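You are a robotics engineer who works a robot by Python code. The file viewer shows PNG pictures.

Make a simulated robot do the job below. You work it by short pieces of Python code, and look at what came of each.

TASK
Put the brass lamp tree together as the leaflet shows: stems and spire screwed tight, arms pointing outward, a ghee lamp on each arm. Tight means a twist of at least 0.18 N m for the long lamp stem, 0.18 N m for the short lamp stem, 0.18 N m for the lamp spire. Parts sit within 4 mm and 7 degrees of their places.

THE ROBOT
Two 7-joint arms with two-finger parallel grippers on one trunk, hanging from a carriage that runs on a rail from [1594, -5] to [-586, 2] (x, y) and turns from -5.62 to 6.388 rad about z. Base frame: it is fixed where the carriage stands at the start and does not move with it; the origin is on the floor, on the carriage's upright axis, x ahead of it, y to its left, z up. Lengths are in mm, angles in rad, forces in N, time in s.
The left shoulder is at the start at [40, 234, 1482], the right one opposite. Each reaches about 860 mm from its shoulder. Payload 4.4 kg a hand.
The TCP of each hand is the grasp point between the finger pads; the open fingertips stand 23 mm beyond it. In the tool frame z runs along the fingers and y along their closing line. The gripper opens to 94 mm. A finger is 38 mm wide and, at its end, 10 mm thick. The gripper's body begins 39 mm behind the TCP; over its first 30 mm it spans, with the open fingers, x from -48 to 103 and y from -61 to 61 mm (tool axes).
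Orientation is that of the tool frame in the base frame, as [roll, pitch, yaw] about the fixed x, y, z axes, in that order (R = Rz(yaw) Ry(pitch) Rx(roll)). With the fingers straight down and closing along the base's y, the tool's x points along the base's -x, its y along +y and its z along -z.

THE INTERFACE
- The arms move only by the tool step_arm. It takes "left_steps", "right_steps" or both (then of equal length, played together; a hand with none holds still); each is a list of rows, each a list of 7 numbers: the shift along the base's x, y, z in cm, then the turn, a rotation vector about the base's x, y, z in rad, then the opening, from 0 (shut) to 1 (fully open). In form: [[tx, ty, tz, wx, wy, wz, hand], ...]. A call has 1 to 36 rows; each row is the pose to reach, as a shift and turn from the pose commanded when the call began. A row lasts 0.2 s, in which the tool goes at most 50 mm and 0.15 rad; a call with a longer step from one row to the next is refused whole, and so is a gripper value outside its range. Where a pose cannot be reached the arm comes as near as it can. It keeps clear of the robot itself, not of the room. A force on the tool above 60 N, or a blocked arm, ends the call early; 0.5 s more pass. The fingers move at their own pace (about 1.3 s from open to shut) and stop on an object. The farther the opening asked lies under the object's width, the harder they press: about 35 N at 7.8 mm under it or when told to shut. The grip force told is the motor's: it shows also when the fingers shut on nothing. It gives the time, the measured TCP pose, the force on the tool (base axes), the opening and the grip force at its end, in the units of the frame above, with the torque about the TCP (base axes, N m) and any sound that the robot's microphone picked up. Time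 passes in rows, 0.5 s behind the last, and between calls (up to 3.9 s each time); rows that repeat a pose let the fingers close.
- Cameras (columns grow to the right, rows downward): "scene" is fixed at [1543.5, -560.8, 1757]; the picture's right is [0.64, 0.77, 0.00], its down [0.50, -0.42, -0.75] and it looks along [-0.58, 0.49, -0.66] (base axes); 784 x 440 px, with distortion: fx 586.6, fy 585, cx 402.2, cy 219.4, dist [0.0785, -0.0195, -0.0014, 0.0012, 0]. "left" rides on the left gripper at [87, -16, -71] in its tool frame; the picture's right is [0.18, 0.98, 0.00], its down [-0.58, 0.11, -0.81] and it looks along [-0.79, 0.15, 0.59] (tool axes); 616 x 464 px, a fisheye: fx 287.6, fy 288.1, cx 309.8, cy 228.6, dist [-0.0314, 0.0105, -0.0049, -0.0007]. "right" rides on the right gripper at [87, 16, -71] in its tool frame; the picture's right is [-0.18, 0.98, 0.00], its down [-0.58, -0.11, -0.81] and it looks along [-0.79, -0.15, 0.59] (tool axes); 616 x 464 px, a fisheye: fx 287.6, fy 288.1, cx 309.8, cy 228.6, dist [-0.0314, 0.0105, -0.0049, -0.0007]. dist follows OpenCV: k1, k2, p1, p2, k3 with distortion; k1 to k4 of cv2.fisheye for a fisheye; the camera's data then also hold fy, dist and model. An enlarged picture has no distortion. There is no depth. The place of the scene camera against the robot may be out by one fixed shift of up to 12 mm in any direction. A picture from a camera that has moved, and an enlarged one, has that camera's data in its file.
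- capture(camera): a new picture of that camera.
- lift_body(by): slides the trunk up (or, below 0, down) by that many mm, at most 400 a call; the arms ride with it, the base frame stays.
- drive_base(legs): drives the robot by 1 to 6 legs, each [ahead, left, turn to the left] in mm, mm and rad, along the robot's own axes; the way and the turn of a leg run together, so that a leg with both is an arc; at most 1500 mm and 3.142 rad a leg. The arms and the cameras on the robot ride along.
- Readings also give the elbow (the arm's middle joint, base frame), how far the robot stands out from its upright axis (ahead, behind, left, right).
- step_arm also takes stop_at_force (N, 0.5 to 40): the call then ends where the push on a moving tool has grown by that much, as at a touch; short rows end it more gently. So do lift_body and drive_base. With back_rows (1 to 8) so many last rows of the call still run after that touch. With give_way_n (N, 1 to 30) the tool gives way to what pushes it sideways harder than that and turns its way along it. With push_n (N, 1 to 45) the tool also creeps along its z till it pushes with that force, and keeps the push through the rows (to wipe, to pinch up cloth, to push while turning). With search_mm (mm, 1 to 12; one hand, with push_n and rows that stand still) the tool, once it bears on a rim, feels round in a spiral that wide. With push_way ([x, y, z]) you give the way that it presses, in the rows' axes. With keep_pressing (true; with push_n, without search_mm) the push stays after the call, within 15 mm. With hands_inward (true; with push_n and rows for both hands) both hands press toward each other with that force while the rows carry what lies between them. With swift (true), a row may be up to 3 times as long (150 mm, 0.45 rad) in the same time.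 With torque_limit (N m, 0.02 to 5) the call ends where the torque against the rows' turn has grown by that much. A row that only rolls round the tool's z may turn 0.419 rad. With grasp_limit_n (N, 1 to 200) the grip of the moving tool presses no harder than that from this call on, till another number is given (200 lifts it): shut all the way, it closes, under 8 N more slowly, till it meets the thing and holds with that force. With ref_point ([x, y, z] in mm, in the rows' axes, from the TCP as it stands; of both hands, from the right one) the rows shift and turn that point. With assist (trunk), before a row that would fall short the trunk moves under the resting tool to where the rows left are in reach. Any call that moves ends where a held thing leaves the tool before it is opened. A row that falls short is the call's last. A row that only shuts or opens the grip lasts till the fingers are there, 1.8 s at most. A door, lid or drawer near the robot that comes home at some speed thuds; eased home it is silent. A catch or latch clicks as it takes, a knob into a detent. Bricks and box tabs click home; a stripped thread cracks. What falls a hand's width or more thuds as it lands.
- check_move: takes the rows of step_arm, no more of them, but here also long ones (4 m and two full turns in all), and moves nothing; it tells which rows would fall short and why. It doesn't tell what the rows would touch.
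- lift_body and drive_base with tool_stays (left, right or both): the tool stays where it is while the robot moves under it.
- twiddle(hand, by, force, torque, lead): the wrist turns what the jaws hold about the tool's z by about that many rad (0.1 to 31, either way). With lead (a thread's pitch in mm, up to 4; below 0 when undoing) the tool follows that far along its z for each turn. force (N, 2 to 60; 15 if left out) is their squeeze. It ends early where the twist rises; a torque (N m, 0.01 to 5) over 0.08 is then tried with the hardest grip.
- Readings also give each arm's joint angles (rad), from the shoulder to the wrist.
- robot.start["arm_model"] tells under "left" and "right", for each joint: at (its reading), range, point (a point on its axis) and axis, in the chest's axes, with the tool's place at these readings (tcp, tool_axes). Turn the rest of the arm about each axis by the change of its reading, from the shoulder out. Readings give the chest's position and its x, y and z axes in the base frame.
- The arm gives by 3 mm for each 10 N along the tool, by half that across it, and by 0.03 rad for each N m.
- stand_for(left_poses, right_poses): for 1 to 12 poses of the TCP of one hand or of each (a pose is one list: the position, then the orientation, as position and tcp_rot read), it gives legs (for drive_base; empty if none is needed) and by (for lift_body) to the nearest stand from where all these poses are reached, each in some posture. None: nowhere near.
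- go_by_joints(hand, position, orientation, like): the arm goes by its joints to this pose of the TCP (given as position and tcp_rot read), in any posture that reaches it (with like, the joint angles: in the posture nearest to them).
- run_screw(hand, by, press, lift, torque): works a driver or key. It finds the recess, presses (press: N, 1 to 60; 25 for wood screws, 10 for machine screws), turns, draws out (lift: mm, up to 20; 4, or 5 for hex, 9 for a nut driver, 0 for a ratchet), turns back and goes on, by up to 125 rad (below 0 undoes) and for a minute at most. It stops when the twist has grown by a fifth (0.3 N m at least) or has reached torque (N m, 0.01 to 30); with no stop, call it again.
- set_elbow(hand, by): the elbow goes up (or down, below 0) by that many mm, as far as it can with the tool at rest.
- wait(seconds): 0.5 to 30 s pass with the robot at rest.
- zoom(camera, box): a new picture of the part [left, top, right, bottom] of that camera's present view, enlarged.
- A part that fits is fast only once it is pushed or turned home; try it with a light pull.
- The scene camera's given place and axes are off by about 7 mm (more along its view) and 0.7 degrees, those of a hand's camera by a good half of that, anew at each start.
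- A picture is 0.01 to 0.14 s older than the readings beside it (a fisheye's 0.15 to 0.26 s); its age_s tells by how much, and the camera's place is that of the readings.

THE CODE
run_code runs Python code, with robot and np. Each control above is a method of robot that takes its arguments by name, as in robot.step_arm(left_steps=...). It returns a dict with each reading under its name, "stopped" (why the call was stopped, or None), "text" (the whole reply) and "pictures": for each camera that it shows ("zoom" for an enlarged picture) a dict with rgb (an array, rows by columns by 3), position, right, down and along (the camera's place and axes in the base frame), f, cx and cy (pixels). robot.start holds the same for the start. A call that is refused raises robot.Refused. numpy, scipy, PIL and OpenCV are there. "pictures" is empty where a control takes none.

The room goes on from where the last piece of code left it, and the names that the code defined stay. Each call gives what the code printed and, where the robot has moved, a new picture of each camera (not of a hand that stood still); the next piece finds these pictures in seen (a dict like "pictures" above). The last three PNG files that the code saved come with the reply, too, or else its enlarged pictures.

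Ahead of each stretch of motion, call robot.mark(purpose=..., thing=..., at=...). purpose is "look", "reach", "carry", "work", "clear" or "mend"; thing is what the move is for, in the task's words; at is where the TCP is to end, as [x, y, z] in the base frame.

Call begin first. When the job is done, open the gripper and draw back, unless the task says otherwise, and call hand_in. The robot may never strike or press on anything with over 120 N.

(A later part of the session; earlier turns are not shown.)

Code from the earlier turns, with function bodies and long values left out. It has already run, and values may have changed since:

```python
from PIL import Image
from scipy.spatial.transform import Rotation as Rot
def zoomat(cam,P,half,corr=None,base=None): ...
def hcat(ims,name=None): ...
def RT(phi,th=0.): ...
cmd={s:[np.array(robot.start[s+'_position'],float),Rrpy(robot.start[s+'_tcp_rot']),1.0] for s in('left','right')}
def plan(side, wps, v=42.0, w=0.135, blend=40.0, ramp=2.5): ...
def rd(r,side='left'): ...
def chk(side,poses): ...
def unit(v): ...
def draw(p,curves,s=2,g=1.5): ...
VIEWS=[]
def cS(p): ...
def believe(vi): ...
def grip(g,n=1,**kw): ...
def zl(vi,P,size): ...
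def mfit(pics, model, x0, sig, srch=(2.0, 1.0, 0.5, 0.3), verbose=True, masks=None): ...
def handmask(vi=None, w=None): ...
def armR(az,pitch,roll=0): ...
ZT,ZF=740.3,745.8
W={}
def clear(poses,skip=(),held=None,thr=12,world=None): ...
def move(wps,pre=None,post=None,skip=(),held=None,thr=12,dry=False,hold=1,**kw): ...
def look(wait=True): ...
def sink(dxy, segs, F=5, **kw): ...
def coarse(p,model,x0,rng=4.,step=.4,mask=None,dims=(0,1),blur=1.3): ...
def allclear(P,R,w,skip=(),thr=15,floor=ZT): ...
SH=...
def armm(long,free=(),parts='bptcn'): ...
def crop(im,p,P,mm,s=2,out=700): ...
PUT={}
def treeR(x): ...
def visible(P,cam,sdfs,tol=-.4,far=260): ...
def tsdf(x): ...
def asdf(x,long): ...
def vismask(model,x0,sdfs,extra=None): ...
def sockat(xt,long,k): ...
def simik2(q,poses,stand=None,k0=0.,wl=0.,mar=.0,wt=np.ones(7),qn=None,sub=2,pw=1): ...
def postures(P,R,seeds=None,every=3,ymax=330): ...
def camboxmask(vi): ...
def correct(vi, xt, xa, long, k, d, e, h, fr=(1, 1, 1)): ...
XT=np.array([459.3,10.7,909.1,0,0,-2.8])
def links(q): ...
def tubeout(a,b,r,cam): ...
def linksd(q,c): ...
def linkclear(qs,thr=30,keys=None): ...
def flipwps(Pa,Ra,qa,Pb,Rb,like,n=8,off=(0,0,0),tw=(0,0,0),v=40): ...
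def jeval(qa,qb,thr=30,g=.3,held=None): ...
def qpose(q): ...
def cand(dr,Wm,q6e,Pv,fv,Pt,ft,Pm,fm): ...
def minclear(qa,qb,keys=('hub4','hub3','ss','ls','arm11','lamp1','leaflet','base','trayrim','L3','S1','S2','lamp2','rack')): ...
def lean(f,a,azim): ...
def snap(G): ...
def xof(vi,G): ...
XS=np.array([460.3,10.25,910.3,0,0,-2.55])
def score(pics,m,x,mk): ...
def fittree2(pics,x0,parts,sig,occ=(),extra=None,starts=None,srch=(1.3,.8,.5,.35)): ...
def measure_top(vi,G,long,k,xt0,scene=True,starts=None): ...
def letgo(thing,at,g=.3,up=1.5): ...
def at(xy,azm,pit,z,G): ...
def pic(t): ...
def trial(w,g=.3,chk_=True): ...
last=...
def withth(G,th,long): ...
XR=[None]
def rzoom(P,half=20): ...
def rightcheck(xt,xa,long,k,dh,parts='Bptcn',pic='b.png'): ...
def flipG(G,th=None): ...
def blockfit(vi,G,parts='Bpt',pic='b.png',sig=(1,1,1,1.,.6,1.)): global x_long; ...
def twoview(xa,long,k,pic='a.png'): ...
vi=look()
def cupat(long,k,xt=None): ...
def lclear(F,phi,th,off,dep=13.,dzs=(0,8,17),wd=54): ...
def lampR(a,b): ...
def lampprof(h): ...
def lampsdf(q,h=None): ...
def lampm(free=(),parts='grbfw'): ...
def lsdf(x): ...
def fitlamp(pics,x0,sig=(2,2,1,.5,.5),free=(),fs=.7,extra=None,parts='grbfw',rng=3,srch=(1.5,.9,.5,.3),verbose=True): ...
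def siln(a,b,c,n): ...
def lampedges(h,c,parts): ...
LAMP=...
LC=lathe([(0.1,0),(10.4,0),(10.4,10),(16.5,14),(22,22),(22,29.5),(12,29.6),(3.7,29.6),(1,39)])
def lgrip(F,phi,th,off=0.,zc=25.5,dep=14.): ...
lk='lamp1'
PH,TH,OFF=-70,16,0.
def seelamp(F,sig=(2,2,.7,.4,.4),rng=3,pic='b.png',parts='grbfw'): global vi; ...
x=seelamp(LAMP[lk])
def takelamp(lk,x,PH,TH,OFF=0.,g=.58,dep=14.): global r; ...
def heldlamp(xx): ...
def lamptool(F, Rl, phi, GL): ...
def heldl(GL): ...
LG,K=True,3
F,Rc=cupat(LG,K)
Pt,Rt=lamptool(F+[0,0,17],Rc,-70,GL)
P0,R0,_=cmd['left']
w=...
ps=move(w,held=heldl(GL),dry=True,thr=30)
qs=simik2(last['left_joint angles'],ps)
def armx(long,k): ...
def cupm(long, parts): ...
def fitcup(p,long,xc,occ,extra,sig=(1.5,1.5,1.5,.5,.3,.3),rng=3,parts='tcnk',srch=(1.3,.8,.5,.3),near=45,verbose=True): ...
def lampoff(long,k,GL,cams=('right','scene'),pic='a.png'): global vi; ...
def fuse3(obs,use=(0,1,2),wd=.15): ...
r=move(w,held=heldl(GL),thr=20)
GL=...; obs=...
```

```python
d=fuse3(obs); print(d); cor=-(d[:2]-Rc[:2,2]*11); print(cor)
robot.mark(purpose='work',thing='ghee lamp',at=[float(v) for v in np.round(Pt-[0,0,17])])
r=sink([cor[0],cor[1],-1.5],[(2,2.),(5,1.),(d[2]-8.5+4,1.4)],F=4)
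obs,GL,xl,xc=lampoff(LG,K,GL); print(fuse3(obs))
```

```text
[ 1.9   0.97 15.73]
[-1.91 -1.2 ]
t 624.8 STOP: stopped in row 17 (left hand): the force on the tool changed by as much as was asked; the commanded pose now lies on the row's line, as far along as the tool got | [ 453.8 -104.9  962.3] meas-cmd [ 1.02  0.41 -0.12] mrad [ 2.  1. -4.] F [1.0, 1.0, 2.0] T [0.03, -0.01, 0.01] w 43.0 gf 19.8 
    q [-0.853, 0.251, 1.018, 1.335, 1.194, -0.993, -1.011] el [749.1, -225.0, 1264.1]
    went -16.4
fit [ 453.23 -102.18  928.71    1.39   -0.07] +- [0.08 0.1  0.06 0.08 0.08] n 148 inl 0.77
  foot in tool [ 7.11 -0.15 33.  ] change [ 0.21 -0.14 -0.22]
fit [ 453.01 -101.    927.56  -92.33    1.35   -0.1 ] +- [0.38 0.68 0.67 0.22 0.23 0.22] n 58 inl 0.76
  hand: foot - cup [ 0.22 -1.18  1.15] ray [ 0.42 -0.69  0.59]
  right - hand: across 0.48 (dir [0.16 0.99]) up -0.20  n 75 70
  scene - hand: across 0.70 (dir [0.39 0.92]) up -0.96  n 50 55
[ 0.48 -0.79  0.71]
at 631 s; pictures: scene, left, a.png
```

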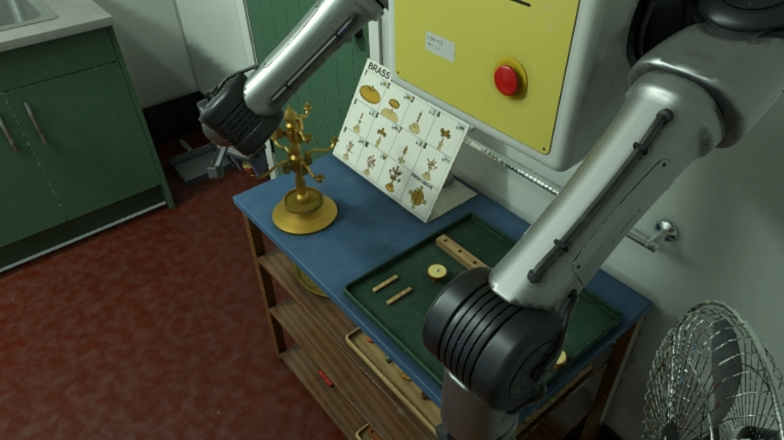

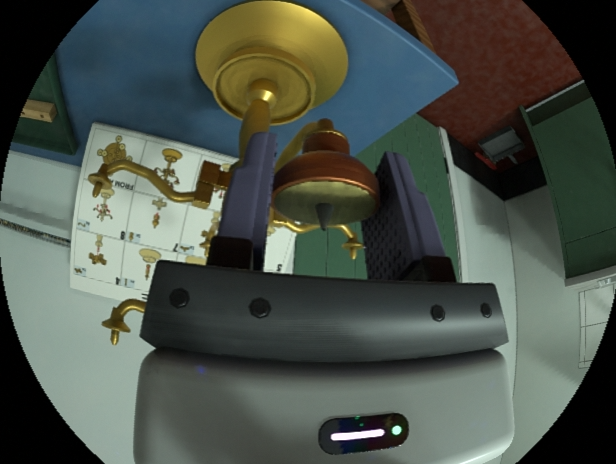

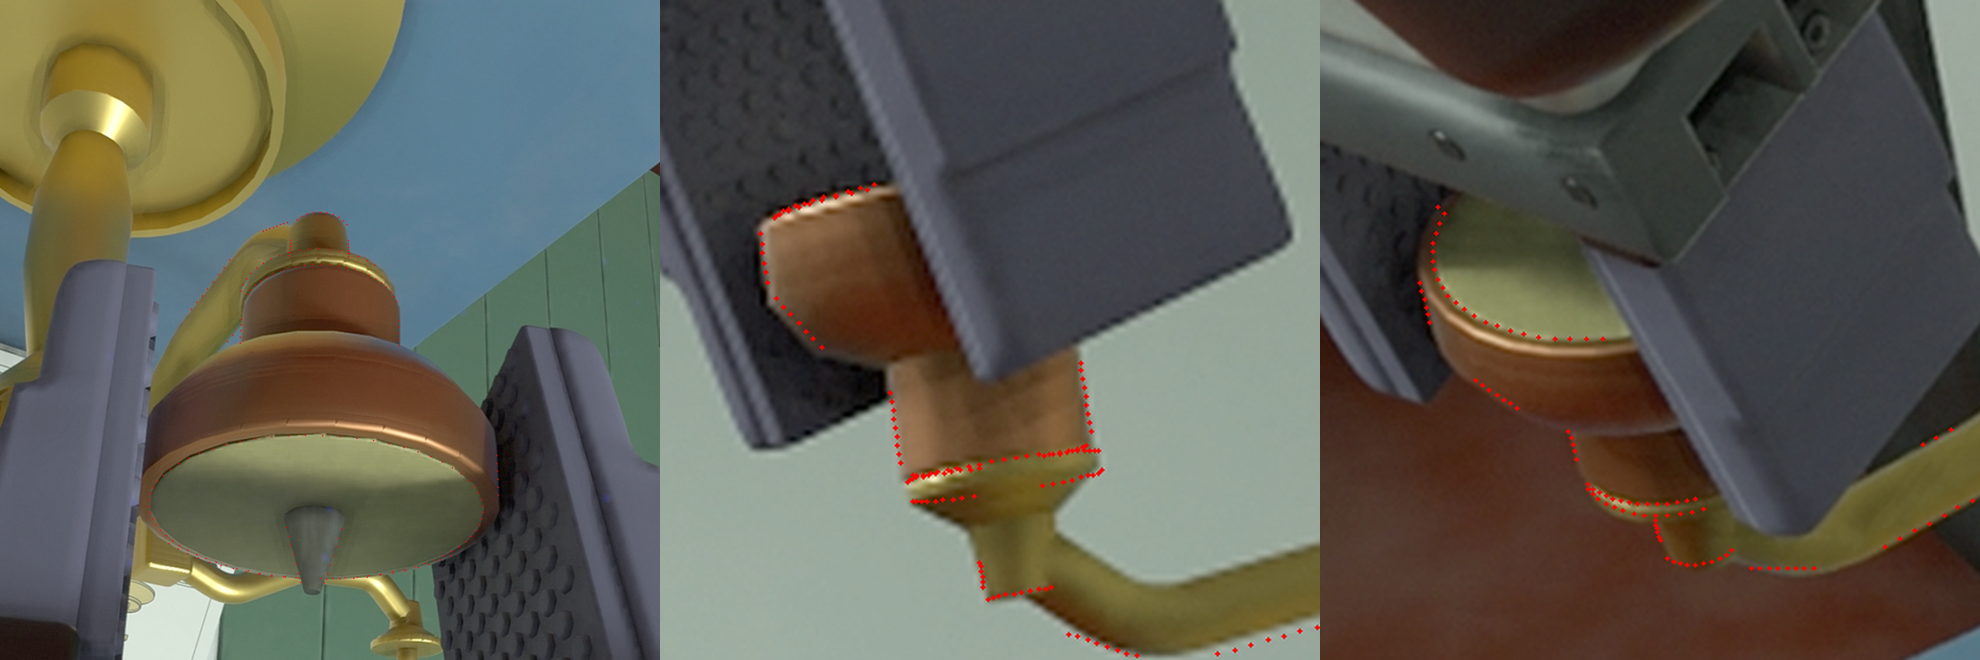

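```python
def putlamp(long,k):
    F,Rc=cupat(long,k); W['L%d%d'%(long,k)]=LC@Rc.T+F; PUT[(long,k)]='lamp'
putlamp(LG,K)
def trial2(w,g):
    c0=list(cmd['left']); cmd['left']=[c0[0],c0[1],g]; ps=plan('left',w); cmd['left']=c0
    qs=simik2(last['left_joint angles'],ps); clear(ps,thr=22); linkclear(qs,35); print('  end',qs[-1].round(2)); t=chk('left',ps); print(t[:300]); return 'every row' in t
F,Rc=cupat(True,0)
for th,off in((28,5),(30,5),(28,8)):
    print(th,off,[allclear(*lgrip(F+[0,0,dz],-3,th,off),56,thr=16)[1] for dz in(17,8,0)], allclear(*lgrip(LAMP['lamp2'],-50,th,off),56,floor=ZF,thr=20))
lk='lamp2'; PH,TH,OFF=-50,29,5.
P0,R0,g0=cmd['left']; zt=-R0[:,2]
Pg,Rg=lgrip(LAMP[lk],PH,TH,OFF,dep=13); Pp=Pg-Rg[:,2]*12+[0,0,30]
out=P0+zt*36+[0,0,6]
w=[dict(P=out,R=R0,v=16,b=14),dict(P=np.array([560,-125,1020.]),R=R0,v=34,b=40),dict(P=np.array([700,30,930.]),R=RT(-65,16),b=60),dict(P=Pp+[-25,-5,35],R=Rg,g=.65,b=30),dict(P=Pp,R=Rg,v=22)]
ok=trial2(w,.62)
```

```text
28 5 [[], [('arm00', 'box', 13.7)], [('arm00', 'box', 11.8)]] ('tip 1.9 cam 33.2 wall 402', [('lamp2', 'finger', 6.0)])
30 5 [[], [('arm00', 'box', 16.0)], [('arm00', 'box', 14.2)]] ('tip 1.4 cam 28.6 wall 403', [('lamp2', 'finger', 6.0)])
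28 8 [[], [('arm00', 'box', 15.5)], [('arm00', 'box', 14.5)]] ('tip 0.5 cam 31.8 wall 404', [('lamp2', 'finger', 6.0)])
  clearances: [('L13', 'finger', 4.8, 0), ('lamp2', 'finger', 20.0, 18), ('arm02', 'box', 20.3, 0)] rows 19
  links: [] elbow y max -140.0 q2 min -0.4
  end [-0.6  -0.4   0.48  1.52 -0.32 -0.27  0.27]
every row is in reach
at 635 s; pictures: scene
```

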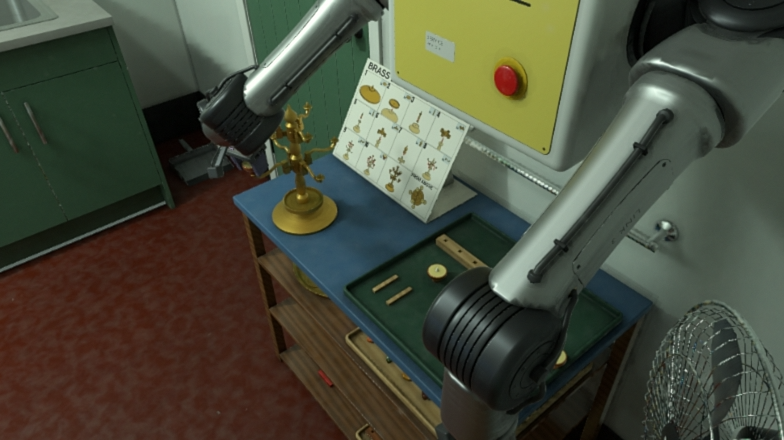

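```python
lk='lamp2'; PH,TH,OFF=-32,29,3.
Pg,Rg=lgrip(LAMP[lk],PH,TH,OFF,dep=12); Pp=Pg-Rg[:,2]*12+[0,0,30]; print(allclear(Pg,Rg,56,floor=ZF,thr=30))
w=[dict(P=out,R=R0,v=16,b=14),dict(P=np.array([560,-125,1020.]),R=R0,v=34,b=40),dict(P=np.array([700,40,930.]),R=RT(-65,16),b=60),dict(P=Pp+[-25,-5,35],R=RT(-38,27),g=.65,b=30),dict(P=Pp,R=Rg,v=22)]
assert trial2(w,.62)
r=letgo('ghee lamp',out,g=.62,up=0)
robot.mark(purpose='reach',thing='ghee lamp',at=[float(v) for v in np.round(Pg)])
r=move(w,thr=14)
x=seelamp(LAMP[lk])
def treepics(pic='a.png'):
    a=Image.fromarray(rzoom(XT[:3]+[0,0,70],28)['rgb']).rotate(180).resize((800,800),Image.BICUBIC); b=Image.fromarray(zoomat('scene',XT[:3]+[0,0,65],42,cS)['rgb']); b=b.resize((int(800*b.width/b.height),800),Image.BICUBIC); b=b.crop(((b.width-1150)//2,0,(b.width+1150)//2,800)); hcat([a,b]).save(pic)
treepics()
```

```text
('tip 4.3 cam 33.6 wall 367', [('lamp2', 'finger', 6.0), ('lamp3', 'cam', 25.2)])
  clearances: [('L13', 'finger', 4.8, 0), ('arm02', 'box', 20.4, 0), ('lamp2', 'finger', 20.8, 18)] rows 19
  links: [] elbow y max -133.0 q2 min -0.4
  end [-0.59 -0.4   0.41  1.52 -0.85 -0.42  1.07]
every row is in reach
  clearances: [('L13', 'finger', 4.8, 0)] rows 19
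t 646.1   | [880.3 103.1 818.8] meas-cmd [ 2.32  0.9  -1.16] mrad [ 3. -2. -6.] F [-0.2, -0.2, 0.0] T [0.04, 0.04, -0.01] w 60.7 gf 0.0 
    q [-0.651, -0.148, -0.047, 1.501, -0.89, -0.724, 1.571] el [926.2, -163.2, 1195.2]
fit [865.53 110.3  746.3    0.1    0.21] +- [0.09 0.05 0.06 0.07 0.06] n 156 inl 0.8
  band middle in tool [ 9.42  2.01 48.69] axis in tool [-0.48 -0.   -0.88]
at 647 s; pictures: scene, left, b.png, a.png
```

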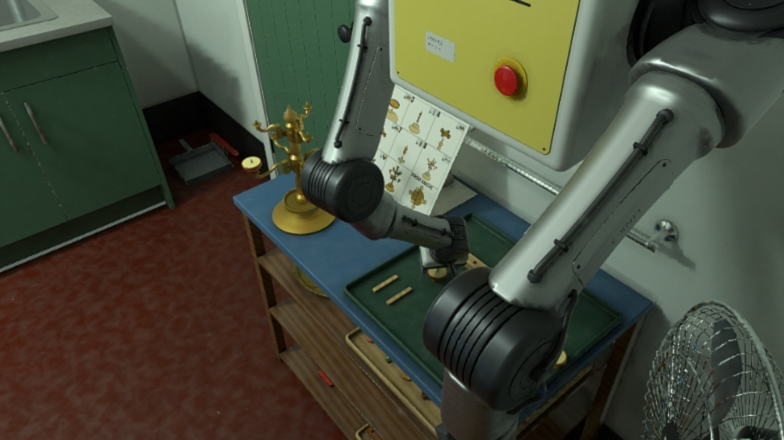

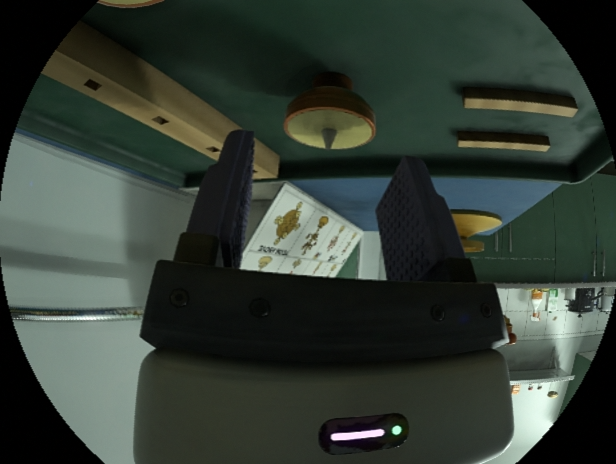

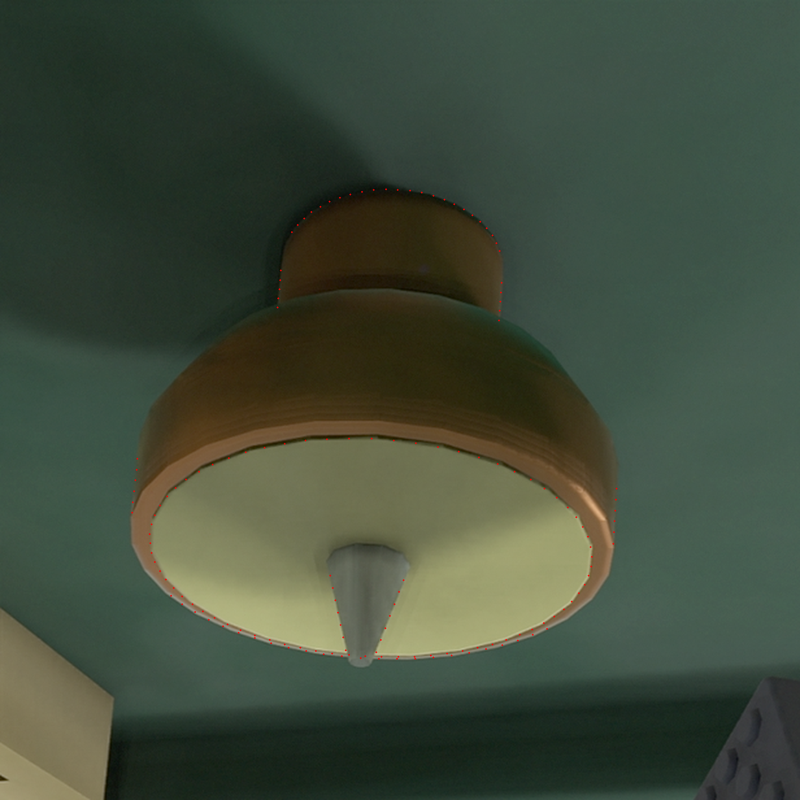

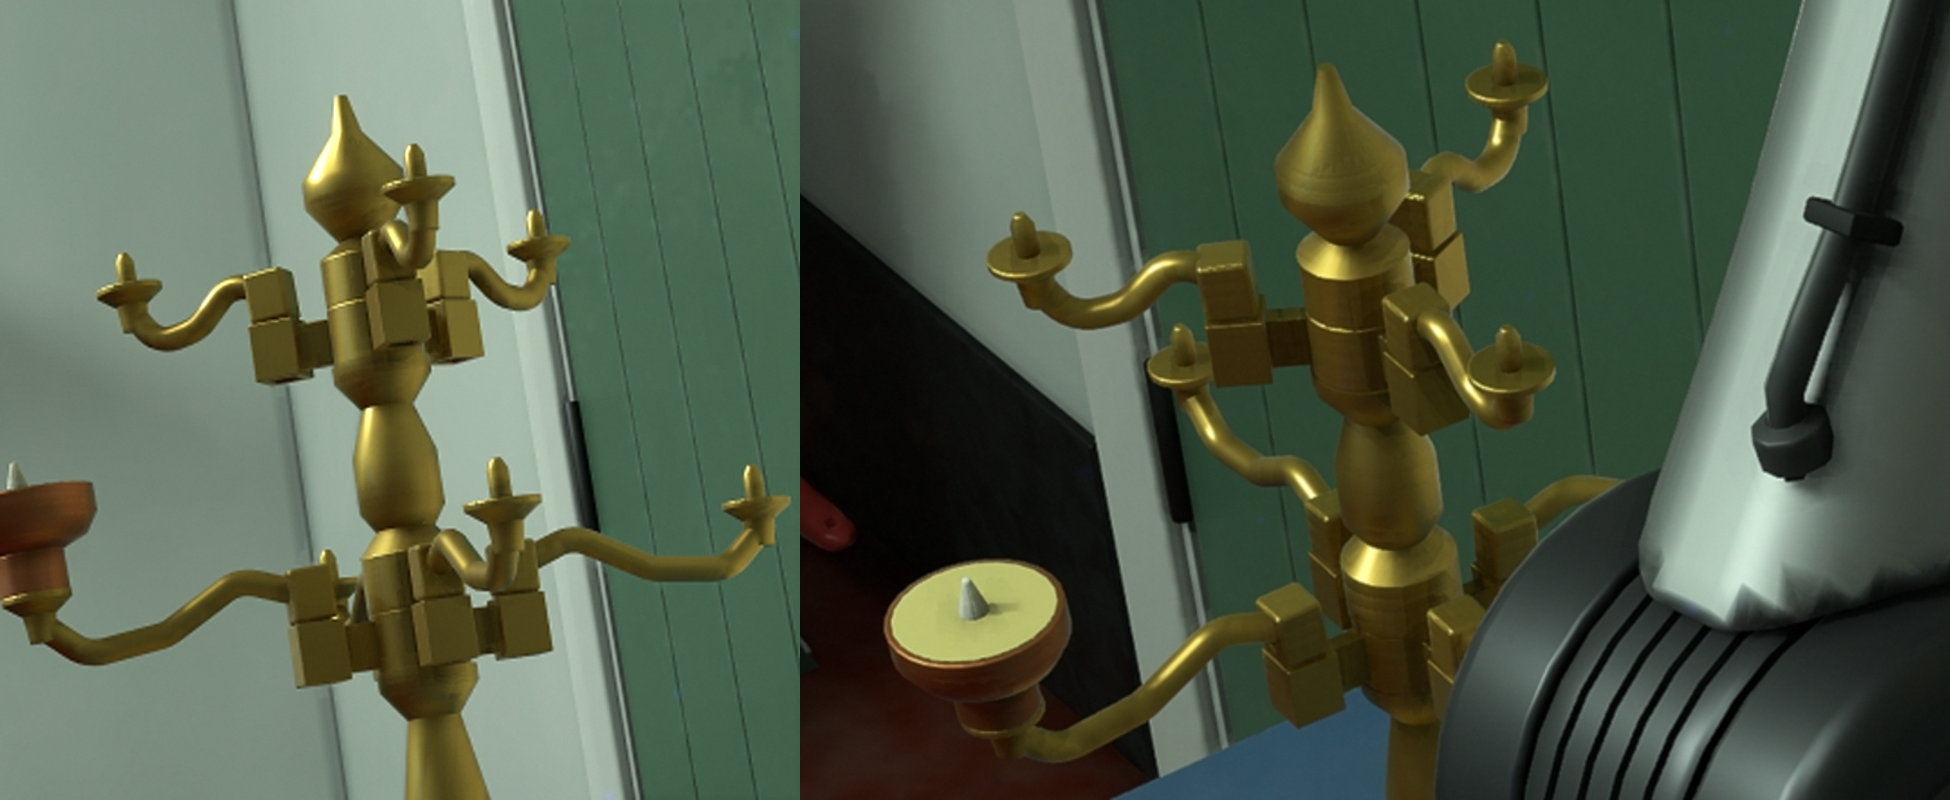

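```python
GL=takelamp(lk,x,PH,TH,OFF,dep=12); print(GL[0].round(2))
LG,K=True,0; F,Rc=cupat(LG,K); Pt,Rt=lamptool(F+[0,0,17],Rc,-5,GL); print(Pt,allclear(Pt,Rt,44,thr=25),allclear(Pt-[0,0,17],Rt,58,thr=25))
P0,R0,_=cmd['left']
w=[dict(P=P0+[0,0,16],R=R0,v=7,b=8),dict(P=np.array([800,100,870.]),R=R0,v=34,b=45),dict(P=np.array([660,45,990.]),R=lamptool(F,Rc,-20,GL)[1],v=36,b=35),dict(P=Pt+[24,5,12],R=Rt,v=28,b=12),dict(P=Pt,R=Rt,v=10)]
ps=move(w,held=heldl(GL),dry=True,thr=30); qs=simik2(last['left_joint angles'],ps); print(qs[::3].round(2)); linkclear(qs,40)
```

```text
clearances: [('floor', 'finger', 4.8, 4), ('lamp2', 'finger', 5.3, 2)] rows 5
t 648.6   | [871.6 105.8 779.4] meas-cmd [-0.68 -0.29 -0.56] mrad [ 1. -1.  1.] F [-0.1, 0.5, 0.7] T [0.03, -0.04, 0.0] w 54.5 gf 0.0 
    q [-0.562, -0.131, -0.026, 1.312, -0.958, -0.656, 1.691] el [915.8, -136.1, 1178.9]
t 649.8   | [872.5 104.6 780.6] meas-cmd [ 0.22 -1.49  0.64] mrad [ 1. -1.  1.] F [-0.8, 0.1, 0.6] T [-0.02, -0.02, 0.03] w 41.9 gf 20.5 
    q [-0.564, -0.133, -0.026, 1.312, -0.962, -0.656, 1.693] el [918.6, -135.4, 1177.5]
    {'left_mean force': [-0.02, 0.22, -0.27], 'right_mean force': [0.13, 0.08, -0.17]}
fit [865.06 109.18 746.64   0.49   0.73] +- [0.12 0.05 0.03 0.07 0.06] n 152 inl 0.77
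  band middle in tool [-3.29 -0.1  11.47] axis in tool [-0.47 -0.   -0.88]
[ 8.76 -0.06 33.94]
[580.57   4.34 979.07] ('tip 209.4 cam 237.8 wall 411', [('arm00', 'box', 23.6)]) ('tip 192.4 cam 220.8 wall 411', [('arm00', 'box', 13.8), ('arm10', 'finger', 20.7)])
  clearances: [('arm10', 'held', 4.2, 17), ('floor', 'held', 5.3, 0), ('floor', 'finger', 10.1, 0), ('arm10', 'finger', 14.0, 17), ('arm00', 'box', 23.6, 17), ('lamp3', 'cam', 28.0, 0), ('arm00', 'body', 29.2, 17), ('arm00', 'finger', 29.5, 17)] rows 18
[[-0.57 -0.13 -0.03  1.34 -0.94 -0.67  1.67]
 [-0.64 -0.1  -0.03  1.49 -0.83 -0.72  1.55]
 [-0.78  0.03  0.01  1.8  -0.56 -0.83  1.39]
 [-0.92  0.15  0.14  2.01 -0.34 -0.93  1.37]
 [-1.03  0.22  0.32  2.08 -0.14 -0.98  1.43]
 [-1.02  0.23  0.41  2.01 -0.05 -0.98  1.48]]
  links: [] elbow y max -140.0 q2 min -0.13
at 650 s; pictures: scene, left, b.png
```

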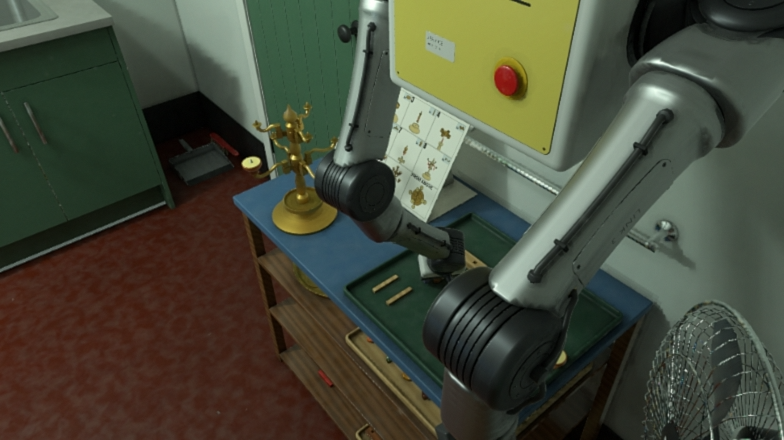

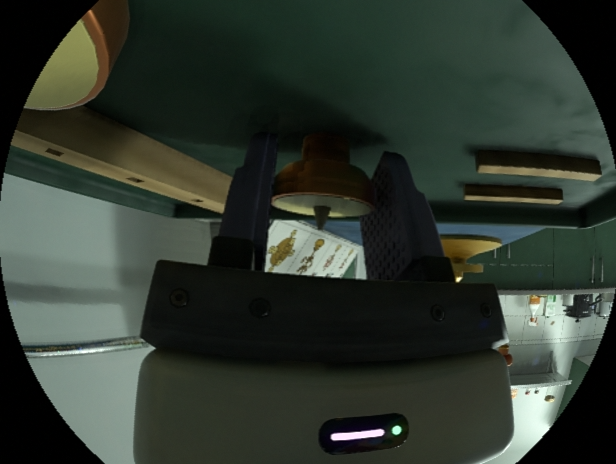

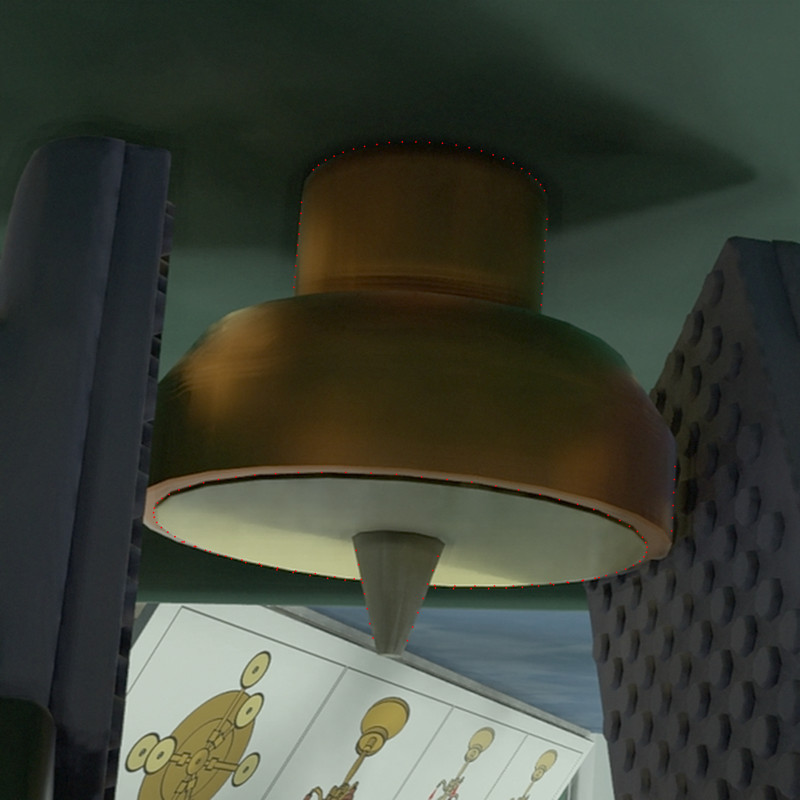

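```python
robot.mark(purpose='carry',thing='ghee lamp',at=[float(v) for v in np.round(Pt-[0,0,17])])
r=move(w,held=heldl(GL),thr=20)
if not r['stopped']: obs,GL,xl,xc=lampoff(LG,K,GL); print(fuse3(obs))
```

```text
clearances: [('arm10', 'held', 4.2, 17), ('floor', 'held', 5.3, 0), ('floor', 'finger', 10.1, 0), ('arm10', 'finger', 14.0, 17)] rows 18
t 654.2   | [578.8   3.4 979.3] meas-cmd [-1.77 -0.94  0.23] mrad [ 3. -1.  0.] F [-0.2, -0.6, -1.0] T [0.03, 0.02, -0.01] w 41.9 gf 21.1 
    q [-1.019, 0.257, 0.424, 1.963, -0.023, -0.942, 1.478] el [764.4, -257.6, 1295.0]
fit [571.05   4.56 945.39   0.44   0.42] +- [0.12 0.04 0.04 0.07 0.07] n 152 inl 0.83
  foot in tool [ 8.73 -0.16 33.93] change [-0.03 -0.1  -0.01]
fit [570.     4.17 929.43  -2.68   1.4    0.08] +- [0.29 0.04 0.19 0.19 0.19 0.16] n 106 inl 0.83
  hand: foot - cup [ 1.05  0.39 15.96] ray [0.86 0.08 0.5 ]
  right - hand: across -0.16 (dir [0.32 0.95]) up 0.27  n 131 94
  scene - hand: across 0.28 (dir [0.5  0.86]) up -0.11  n 104 43
[ 1.37  0.34 16.13]
at 655 s; pictures: scene, left, a.png
```

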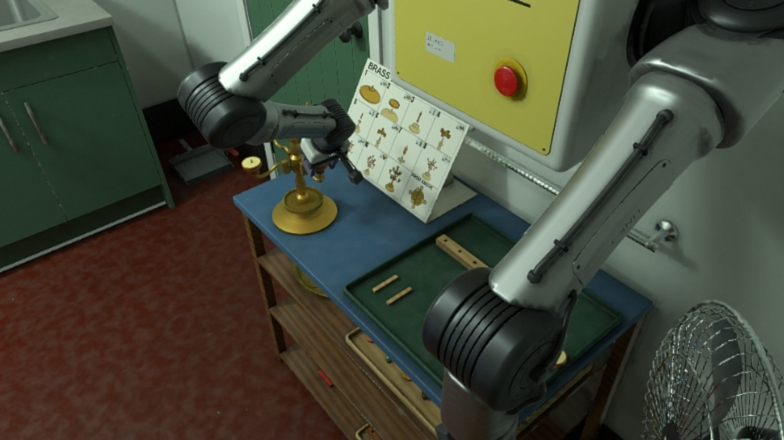

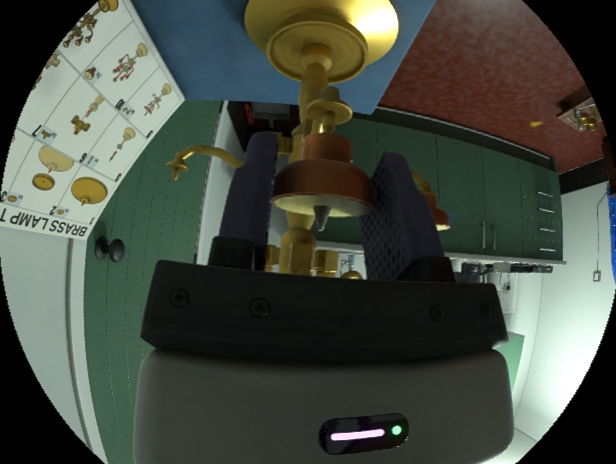

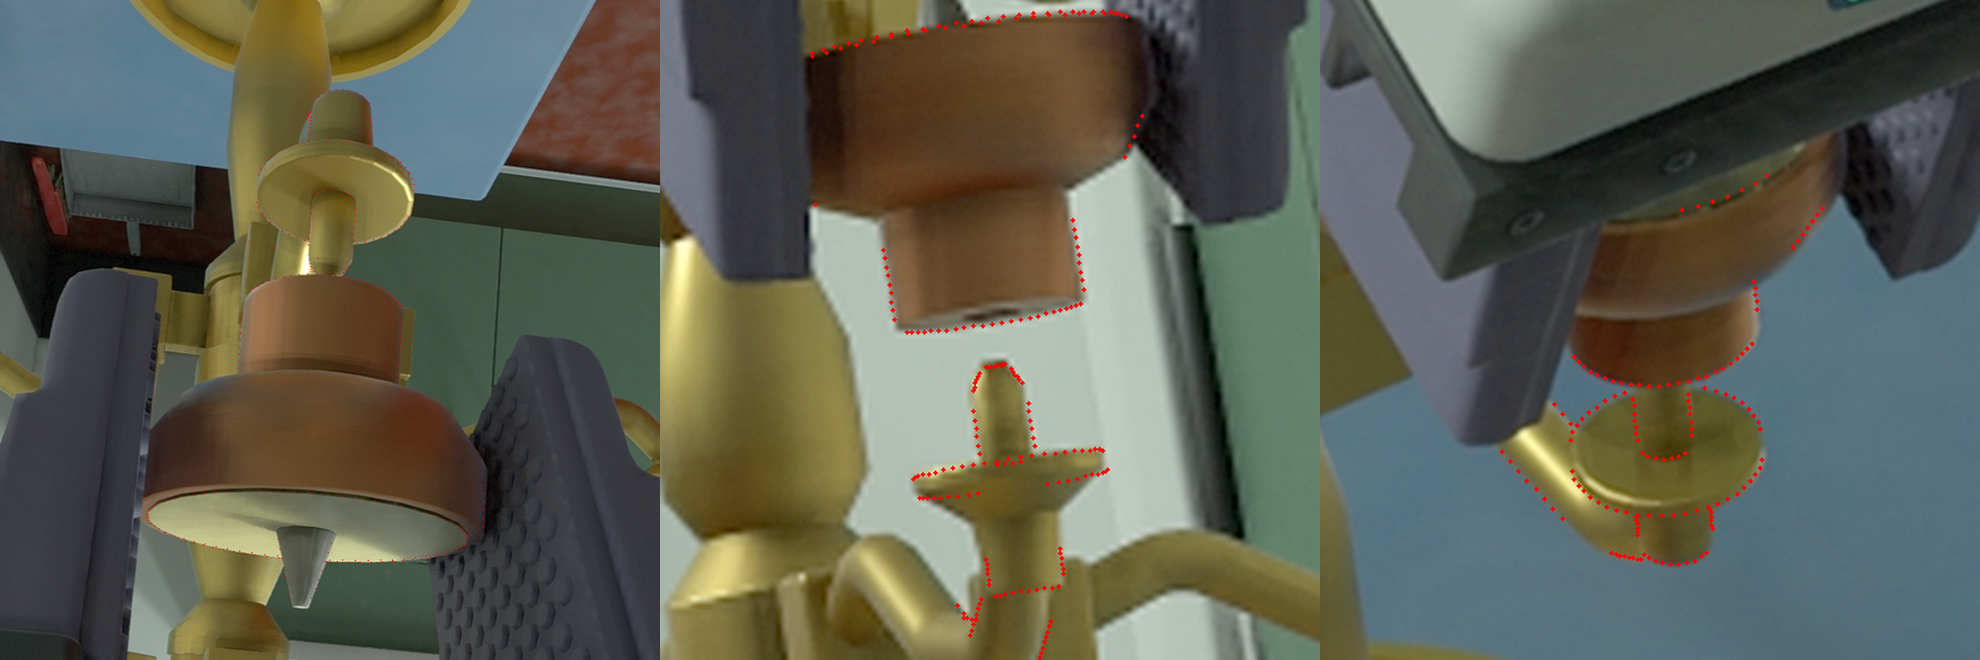

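```python
def setlamp(d,gain=.85):
    global r
    cor=-(d[:2]-Rc[:2,2]*11)*gain; print('  correction',cor.round(2))
    robot.mark(purpose='work',thing='ghee lamp',at=[float(v) for v in np.round(rd(last)[0]+[cor[0],cor[1],-d[2]])])
    r=sink([cor[0],cor[1],-1.5],[(2,2.),(5,1.),(d[2]-8.5+4,1.4)],F=4)
d=fuse3(obs); setlamp(d)
obs,GL,xl,xc=lampoff(LG,K,GL,cams=('right',)); print(fuse3(obs,(0,1)))
```

```text
correction [-0.97 -0.3 ]
t 658.4 STOP: stopped in row 16 (left hand): the force on the tool changed by as much as was asked; the commanded pose now lies on the row's line, as far along as the tool got | [580.    4.3 963. ] meas-cmd [ 0.2   0.2  -0.01] mrad [ 3. -1.  0.] F [0.4, 0.5, 1.3] T [-0.01, 0.04, 0.01] w 41.9 gf 20.5 
    q [-0.988, 0.246, 0.414, 1.909, -0.042, -0.911, 1.475] el [766.4, -251.6, 1286.9]
    went -16.5
fit [570.74   4.24 929.98   0.39   0.42] +- [0.11 0.03 0.04 0.07 0.07] n 152 inl 0.83
  foot in tool [ 8.82 -0.16 33.88] change [ 0.09 -0.   -0.05]
fit [568.61   4.3  928.33  -2.74   1.15   0.09] +- [0.79 0.08 0.45 0.3  0.22 0.21] n 57 inl 0.79
  hand: foot - cup [ 2.13 -0.06  1.64] ray [0.91 0.08 0.42]
  right - hand: across -0.93 (dir [0.32 0.95]) up -0.97  n 84 87
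[ 1.02 -0.39  0.96]
at 660 s; pictures: scene, left, a.png
```

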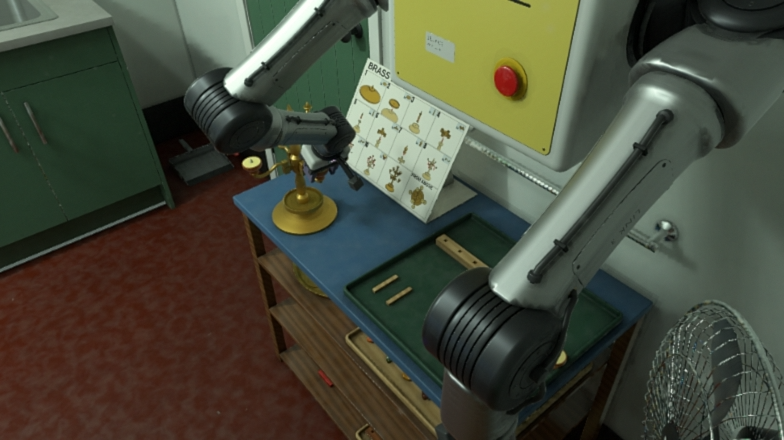

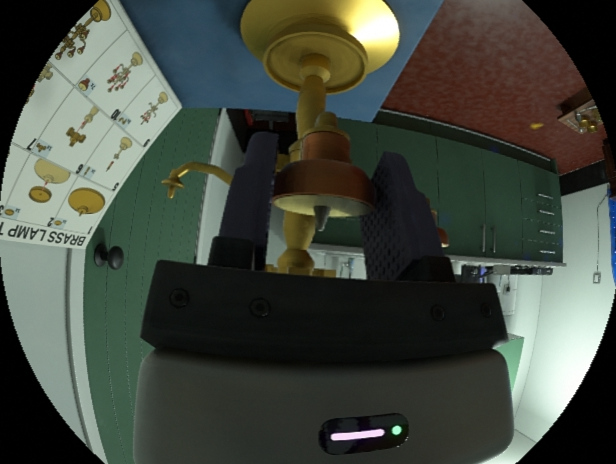

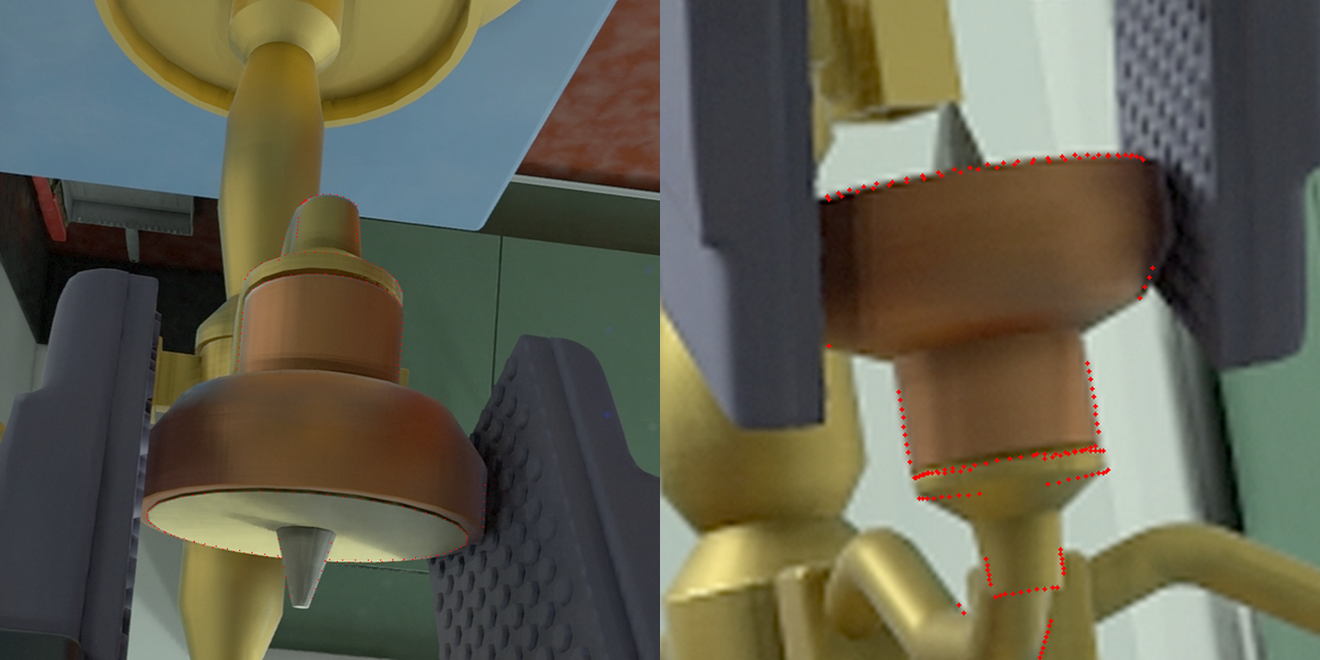

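```python
putlamp(LG,K)
lk='lamp3'; PH,TH,OFF=-8,18,0.
P0,R0,g0=cmd['left']; zt=-R0[:,2]
Pg,Rg=lgrip(LAMP[lk],PH,TH,OFF); Pp=Pg-Rg[:,2]*12+[0,0,30]; print(allclear(Pg,Rg,56,floor=ZF,thr=30))
F,Rc=cupat(True,1)
for ph in(0,15,30,42): print(ph,[allclear(*lgrip(F+[0,0,dz],ph,TH,OFF),58,thr=20)[1] for dz in(17,0)])
out=P0+zt*40+[6,0,4]
w=[dict(P=out,R=R0,v=16,b=14),dict(P=np.array([690,70,975.]),R=RT(-15,24),v=36,b=40),dict(P=np.array([830,130,885.]),R=RT(-15,18),b=60),dict(P=Pp+[-25,0,30],R=Rg,g=.65,b=30),dict(P=Pp,R=Rg,v=22)]
ok=trial2(w,.62); postures(Pg,Rg,every=3)
```

```text
('tip 6.3 cam 57.2 wall 304', [('lamp3', 'finger', 6.0), ('lamp5', 'cam', 18.2), ('lamp4', 'finger', 19.4), ('lamp4', 'body', 29.8)])
0 [[('arm01', 'body', 18.5)], [('arm01', 'box', 18.4), ('arm11', 'finger', 18.8), ('arm01', 'body', 19.8)]]
15 [[], [('arm01', 'box', 14.9), ('arm11', 'finger', 19.8)]]
30 [[], [('arm01', 'box', 16.3), ('arm11', 'finger', 19.8)]]
42 [[], [('arm01', 'box', 18.6), ('arm11', 'finger', 19.9)]]
  clearances: [('L10', 'finger', 6.8, 0), ('arm00', 'box', 19.7, 0)] rows 17
  links: [] elbow y max -129.0 q2 min -0.3
  end [-0.56 -0.3  -0.12  1.45 -0.78 -0.98  1.83]
every row is in reach
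[[  -0.22    0.18   -0.94    1.25    2.84    1.22   -0.63  823.62  -28.71 1141.92    0.02]
 [  -0.32    0.08   -0.7     1.25    2.69    1.16   -0.79  855.91  -62.56 1146.91    0.17]
 [  -0.4    -0.04   -0.47    1.25    2.55    1.08   -0.96  896.58  -87.34 1155.55    0.31]
 [  -0.46   -0.18   -0.24    1.25    2.42    0.97   -1.12  942.68 -100.27 1167.34    0.22]
 [  -0.48   -0.33   -0.01    1.25    2.29    0.85   -1.27  990.09  -99.74 1181.27    0.07]]

[[   0.14    0.29   -1.59    1.25    0.09   -1.27    2.95  787.27   83.1  1145.98    0.05]
 [  -0.      0.28   -1.34    1.25   -0.06   -1.27    2.79  792.15   39.4  1141.67    0.21]
 [  -0.13    0.23   -1.1     1.25   -0.2    -1.25    2.62  807.55   -2.7  1140.64    0.38]
 [  -0.25    0.15   -0.86    1.25   -0.35   -1.21    2.46  833.32  -40.81 1143.17    0.54]
 [  -0.35    0.05   -0.62    1.25   -0.5    -1.14    2.29  868.65  -71.99 1149.41    0.45]
 [  -0.43   -0.08   -0.39    1.25   -0.64   -1.04    2.13  911.52  -93.09 1159.17    0.32]
 [  -0.47   -0.23   -0.17    1.25   -0.77   -0.93    1.97  958.56 -101.62 1171.81    0.17]]

[[   0.61    0.04   -2.53    1.25    0.64   -1.04   -2.72  866.77  227.71 1188.24    0.04]
 [   0.51    0.15   -2.29    1.25    0.5    -1.13   -2.88  831.63  198.51 1174.13    0.13]]
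at 665 s; pictures: scene
```

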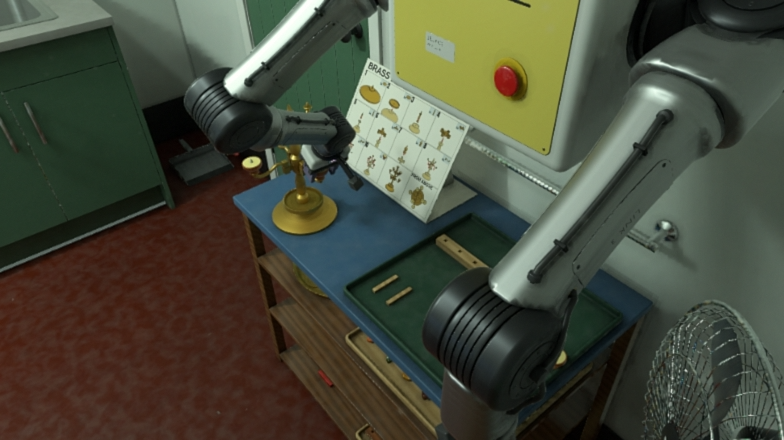

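```python
r=letgo('ghee lamp',out,g=.62,up=0)
robot.mark(purpose='reach',thing='ghee lamp',at=[float(v) for v in np.round(Pg)])
r=move(w,thr=14)
x=seelamp(LAMP[lk]); treepics()
```

```text
clearances: [('L10', 'finger', 6.8, 0)] rows 17
t 670.4   | [988.4 115.  820.4] meas-cmd [-0.43 -0.8  -0.87] mrad [-3.  1.  2.] F [-0.6, -0.5, 0.4] T [0.01, 0.0, 0.0] w 60.6 gf 0.0 
    q [-0.532, -0.145, -0.319, 1.452, -0.675, -1.107, 1.986] el [931.7, -126.7, 1175.0]
fit [981.31 117.04 746.47   0.1    0.03] +- [0.09 0.04 0.07 0.09 0.07] n 148 inl 0.85
  band middle in tool [ 8.29 -2.08 49.27] axis in tool [-0.31  0.01 -0.95]
at 671 s; pictures: scene, left, b.png, a.png
```

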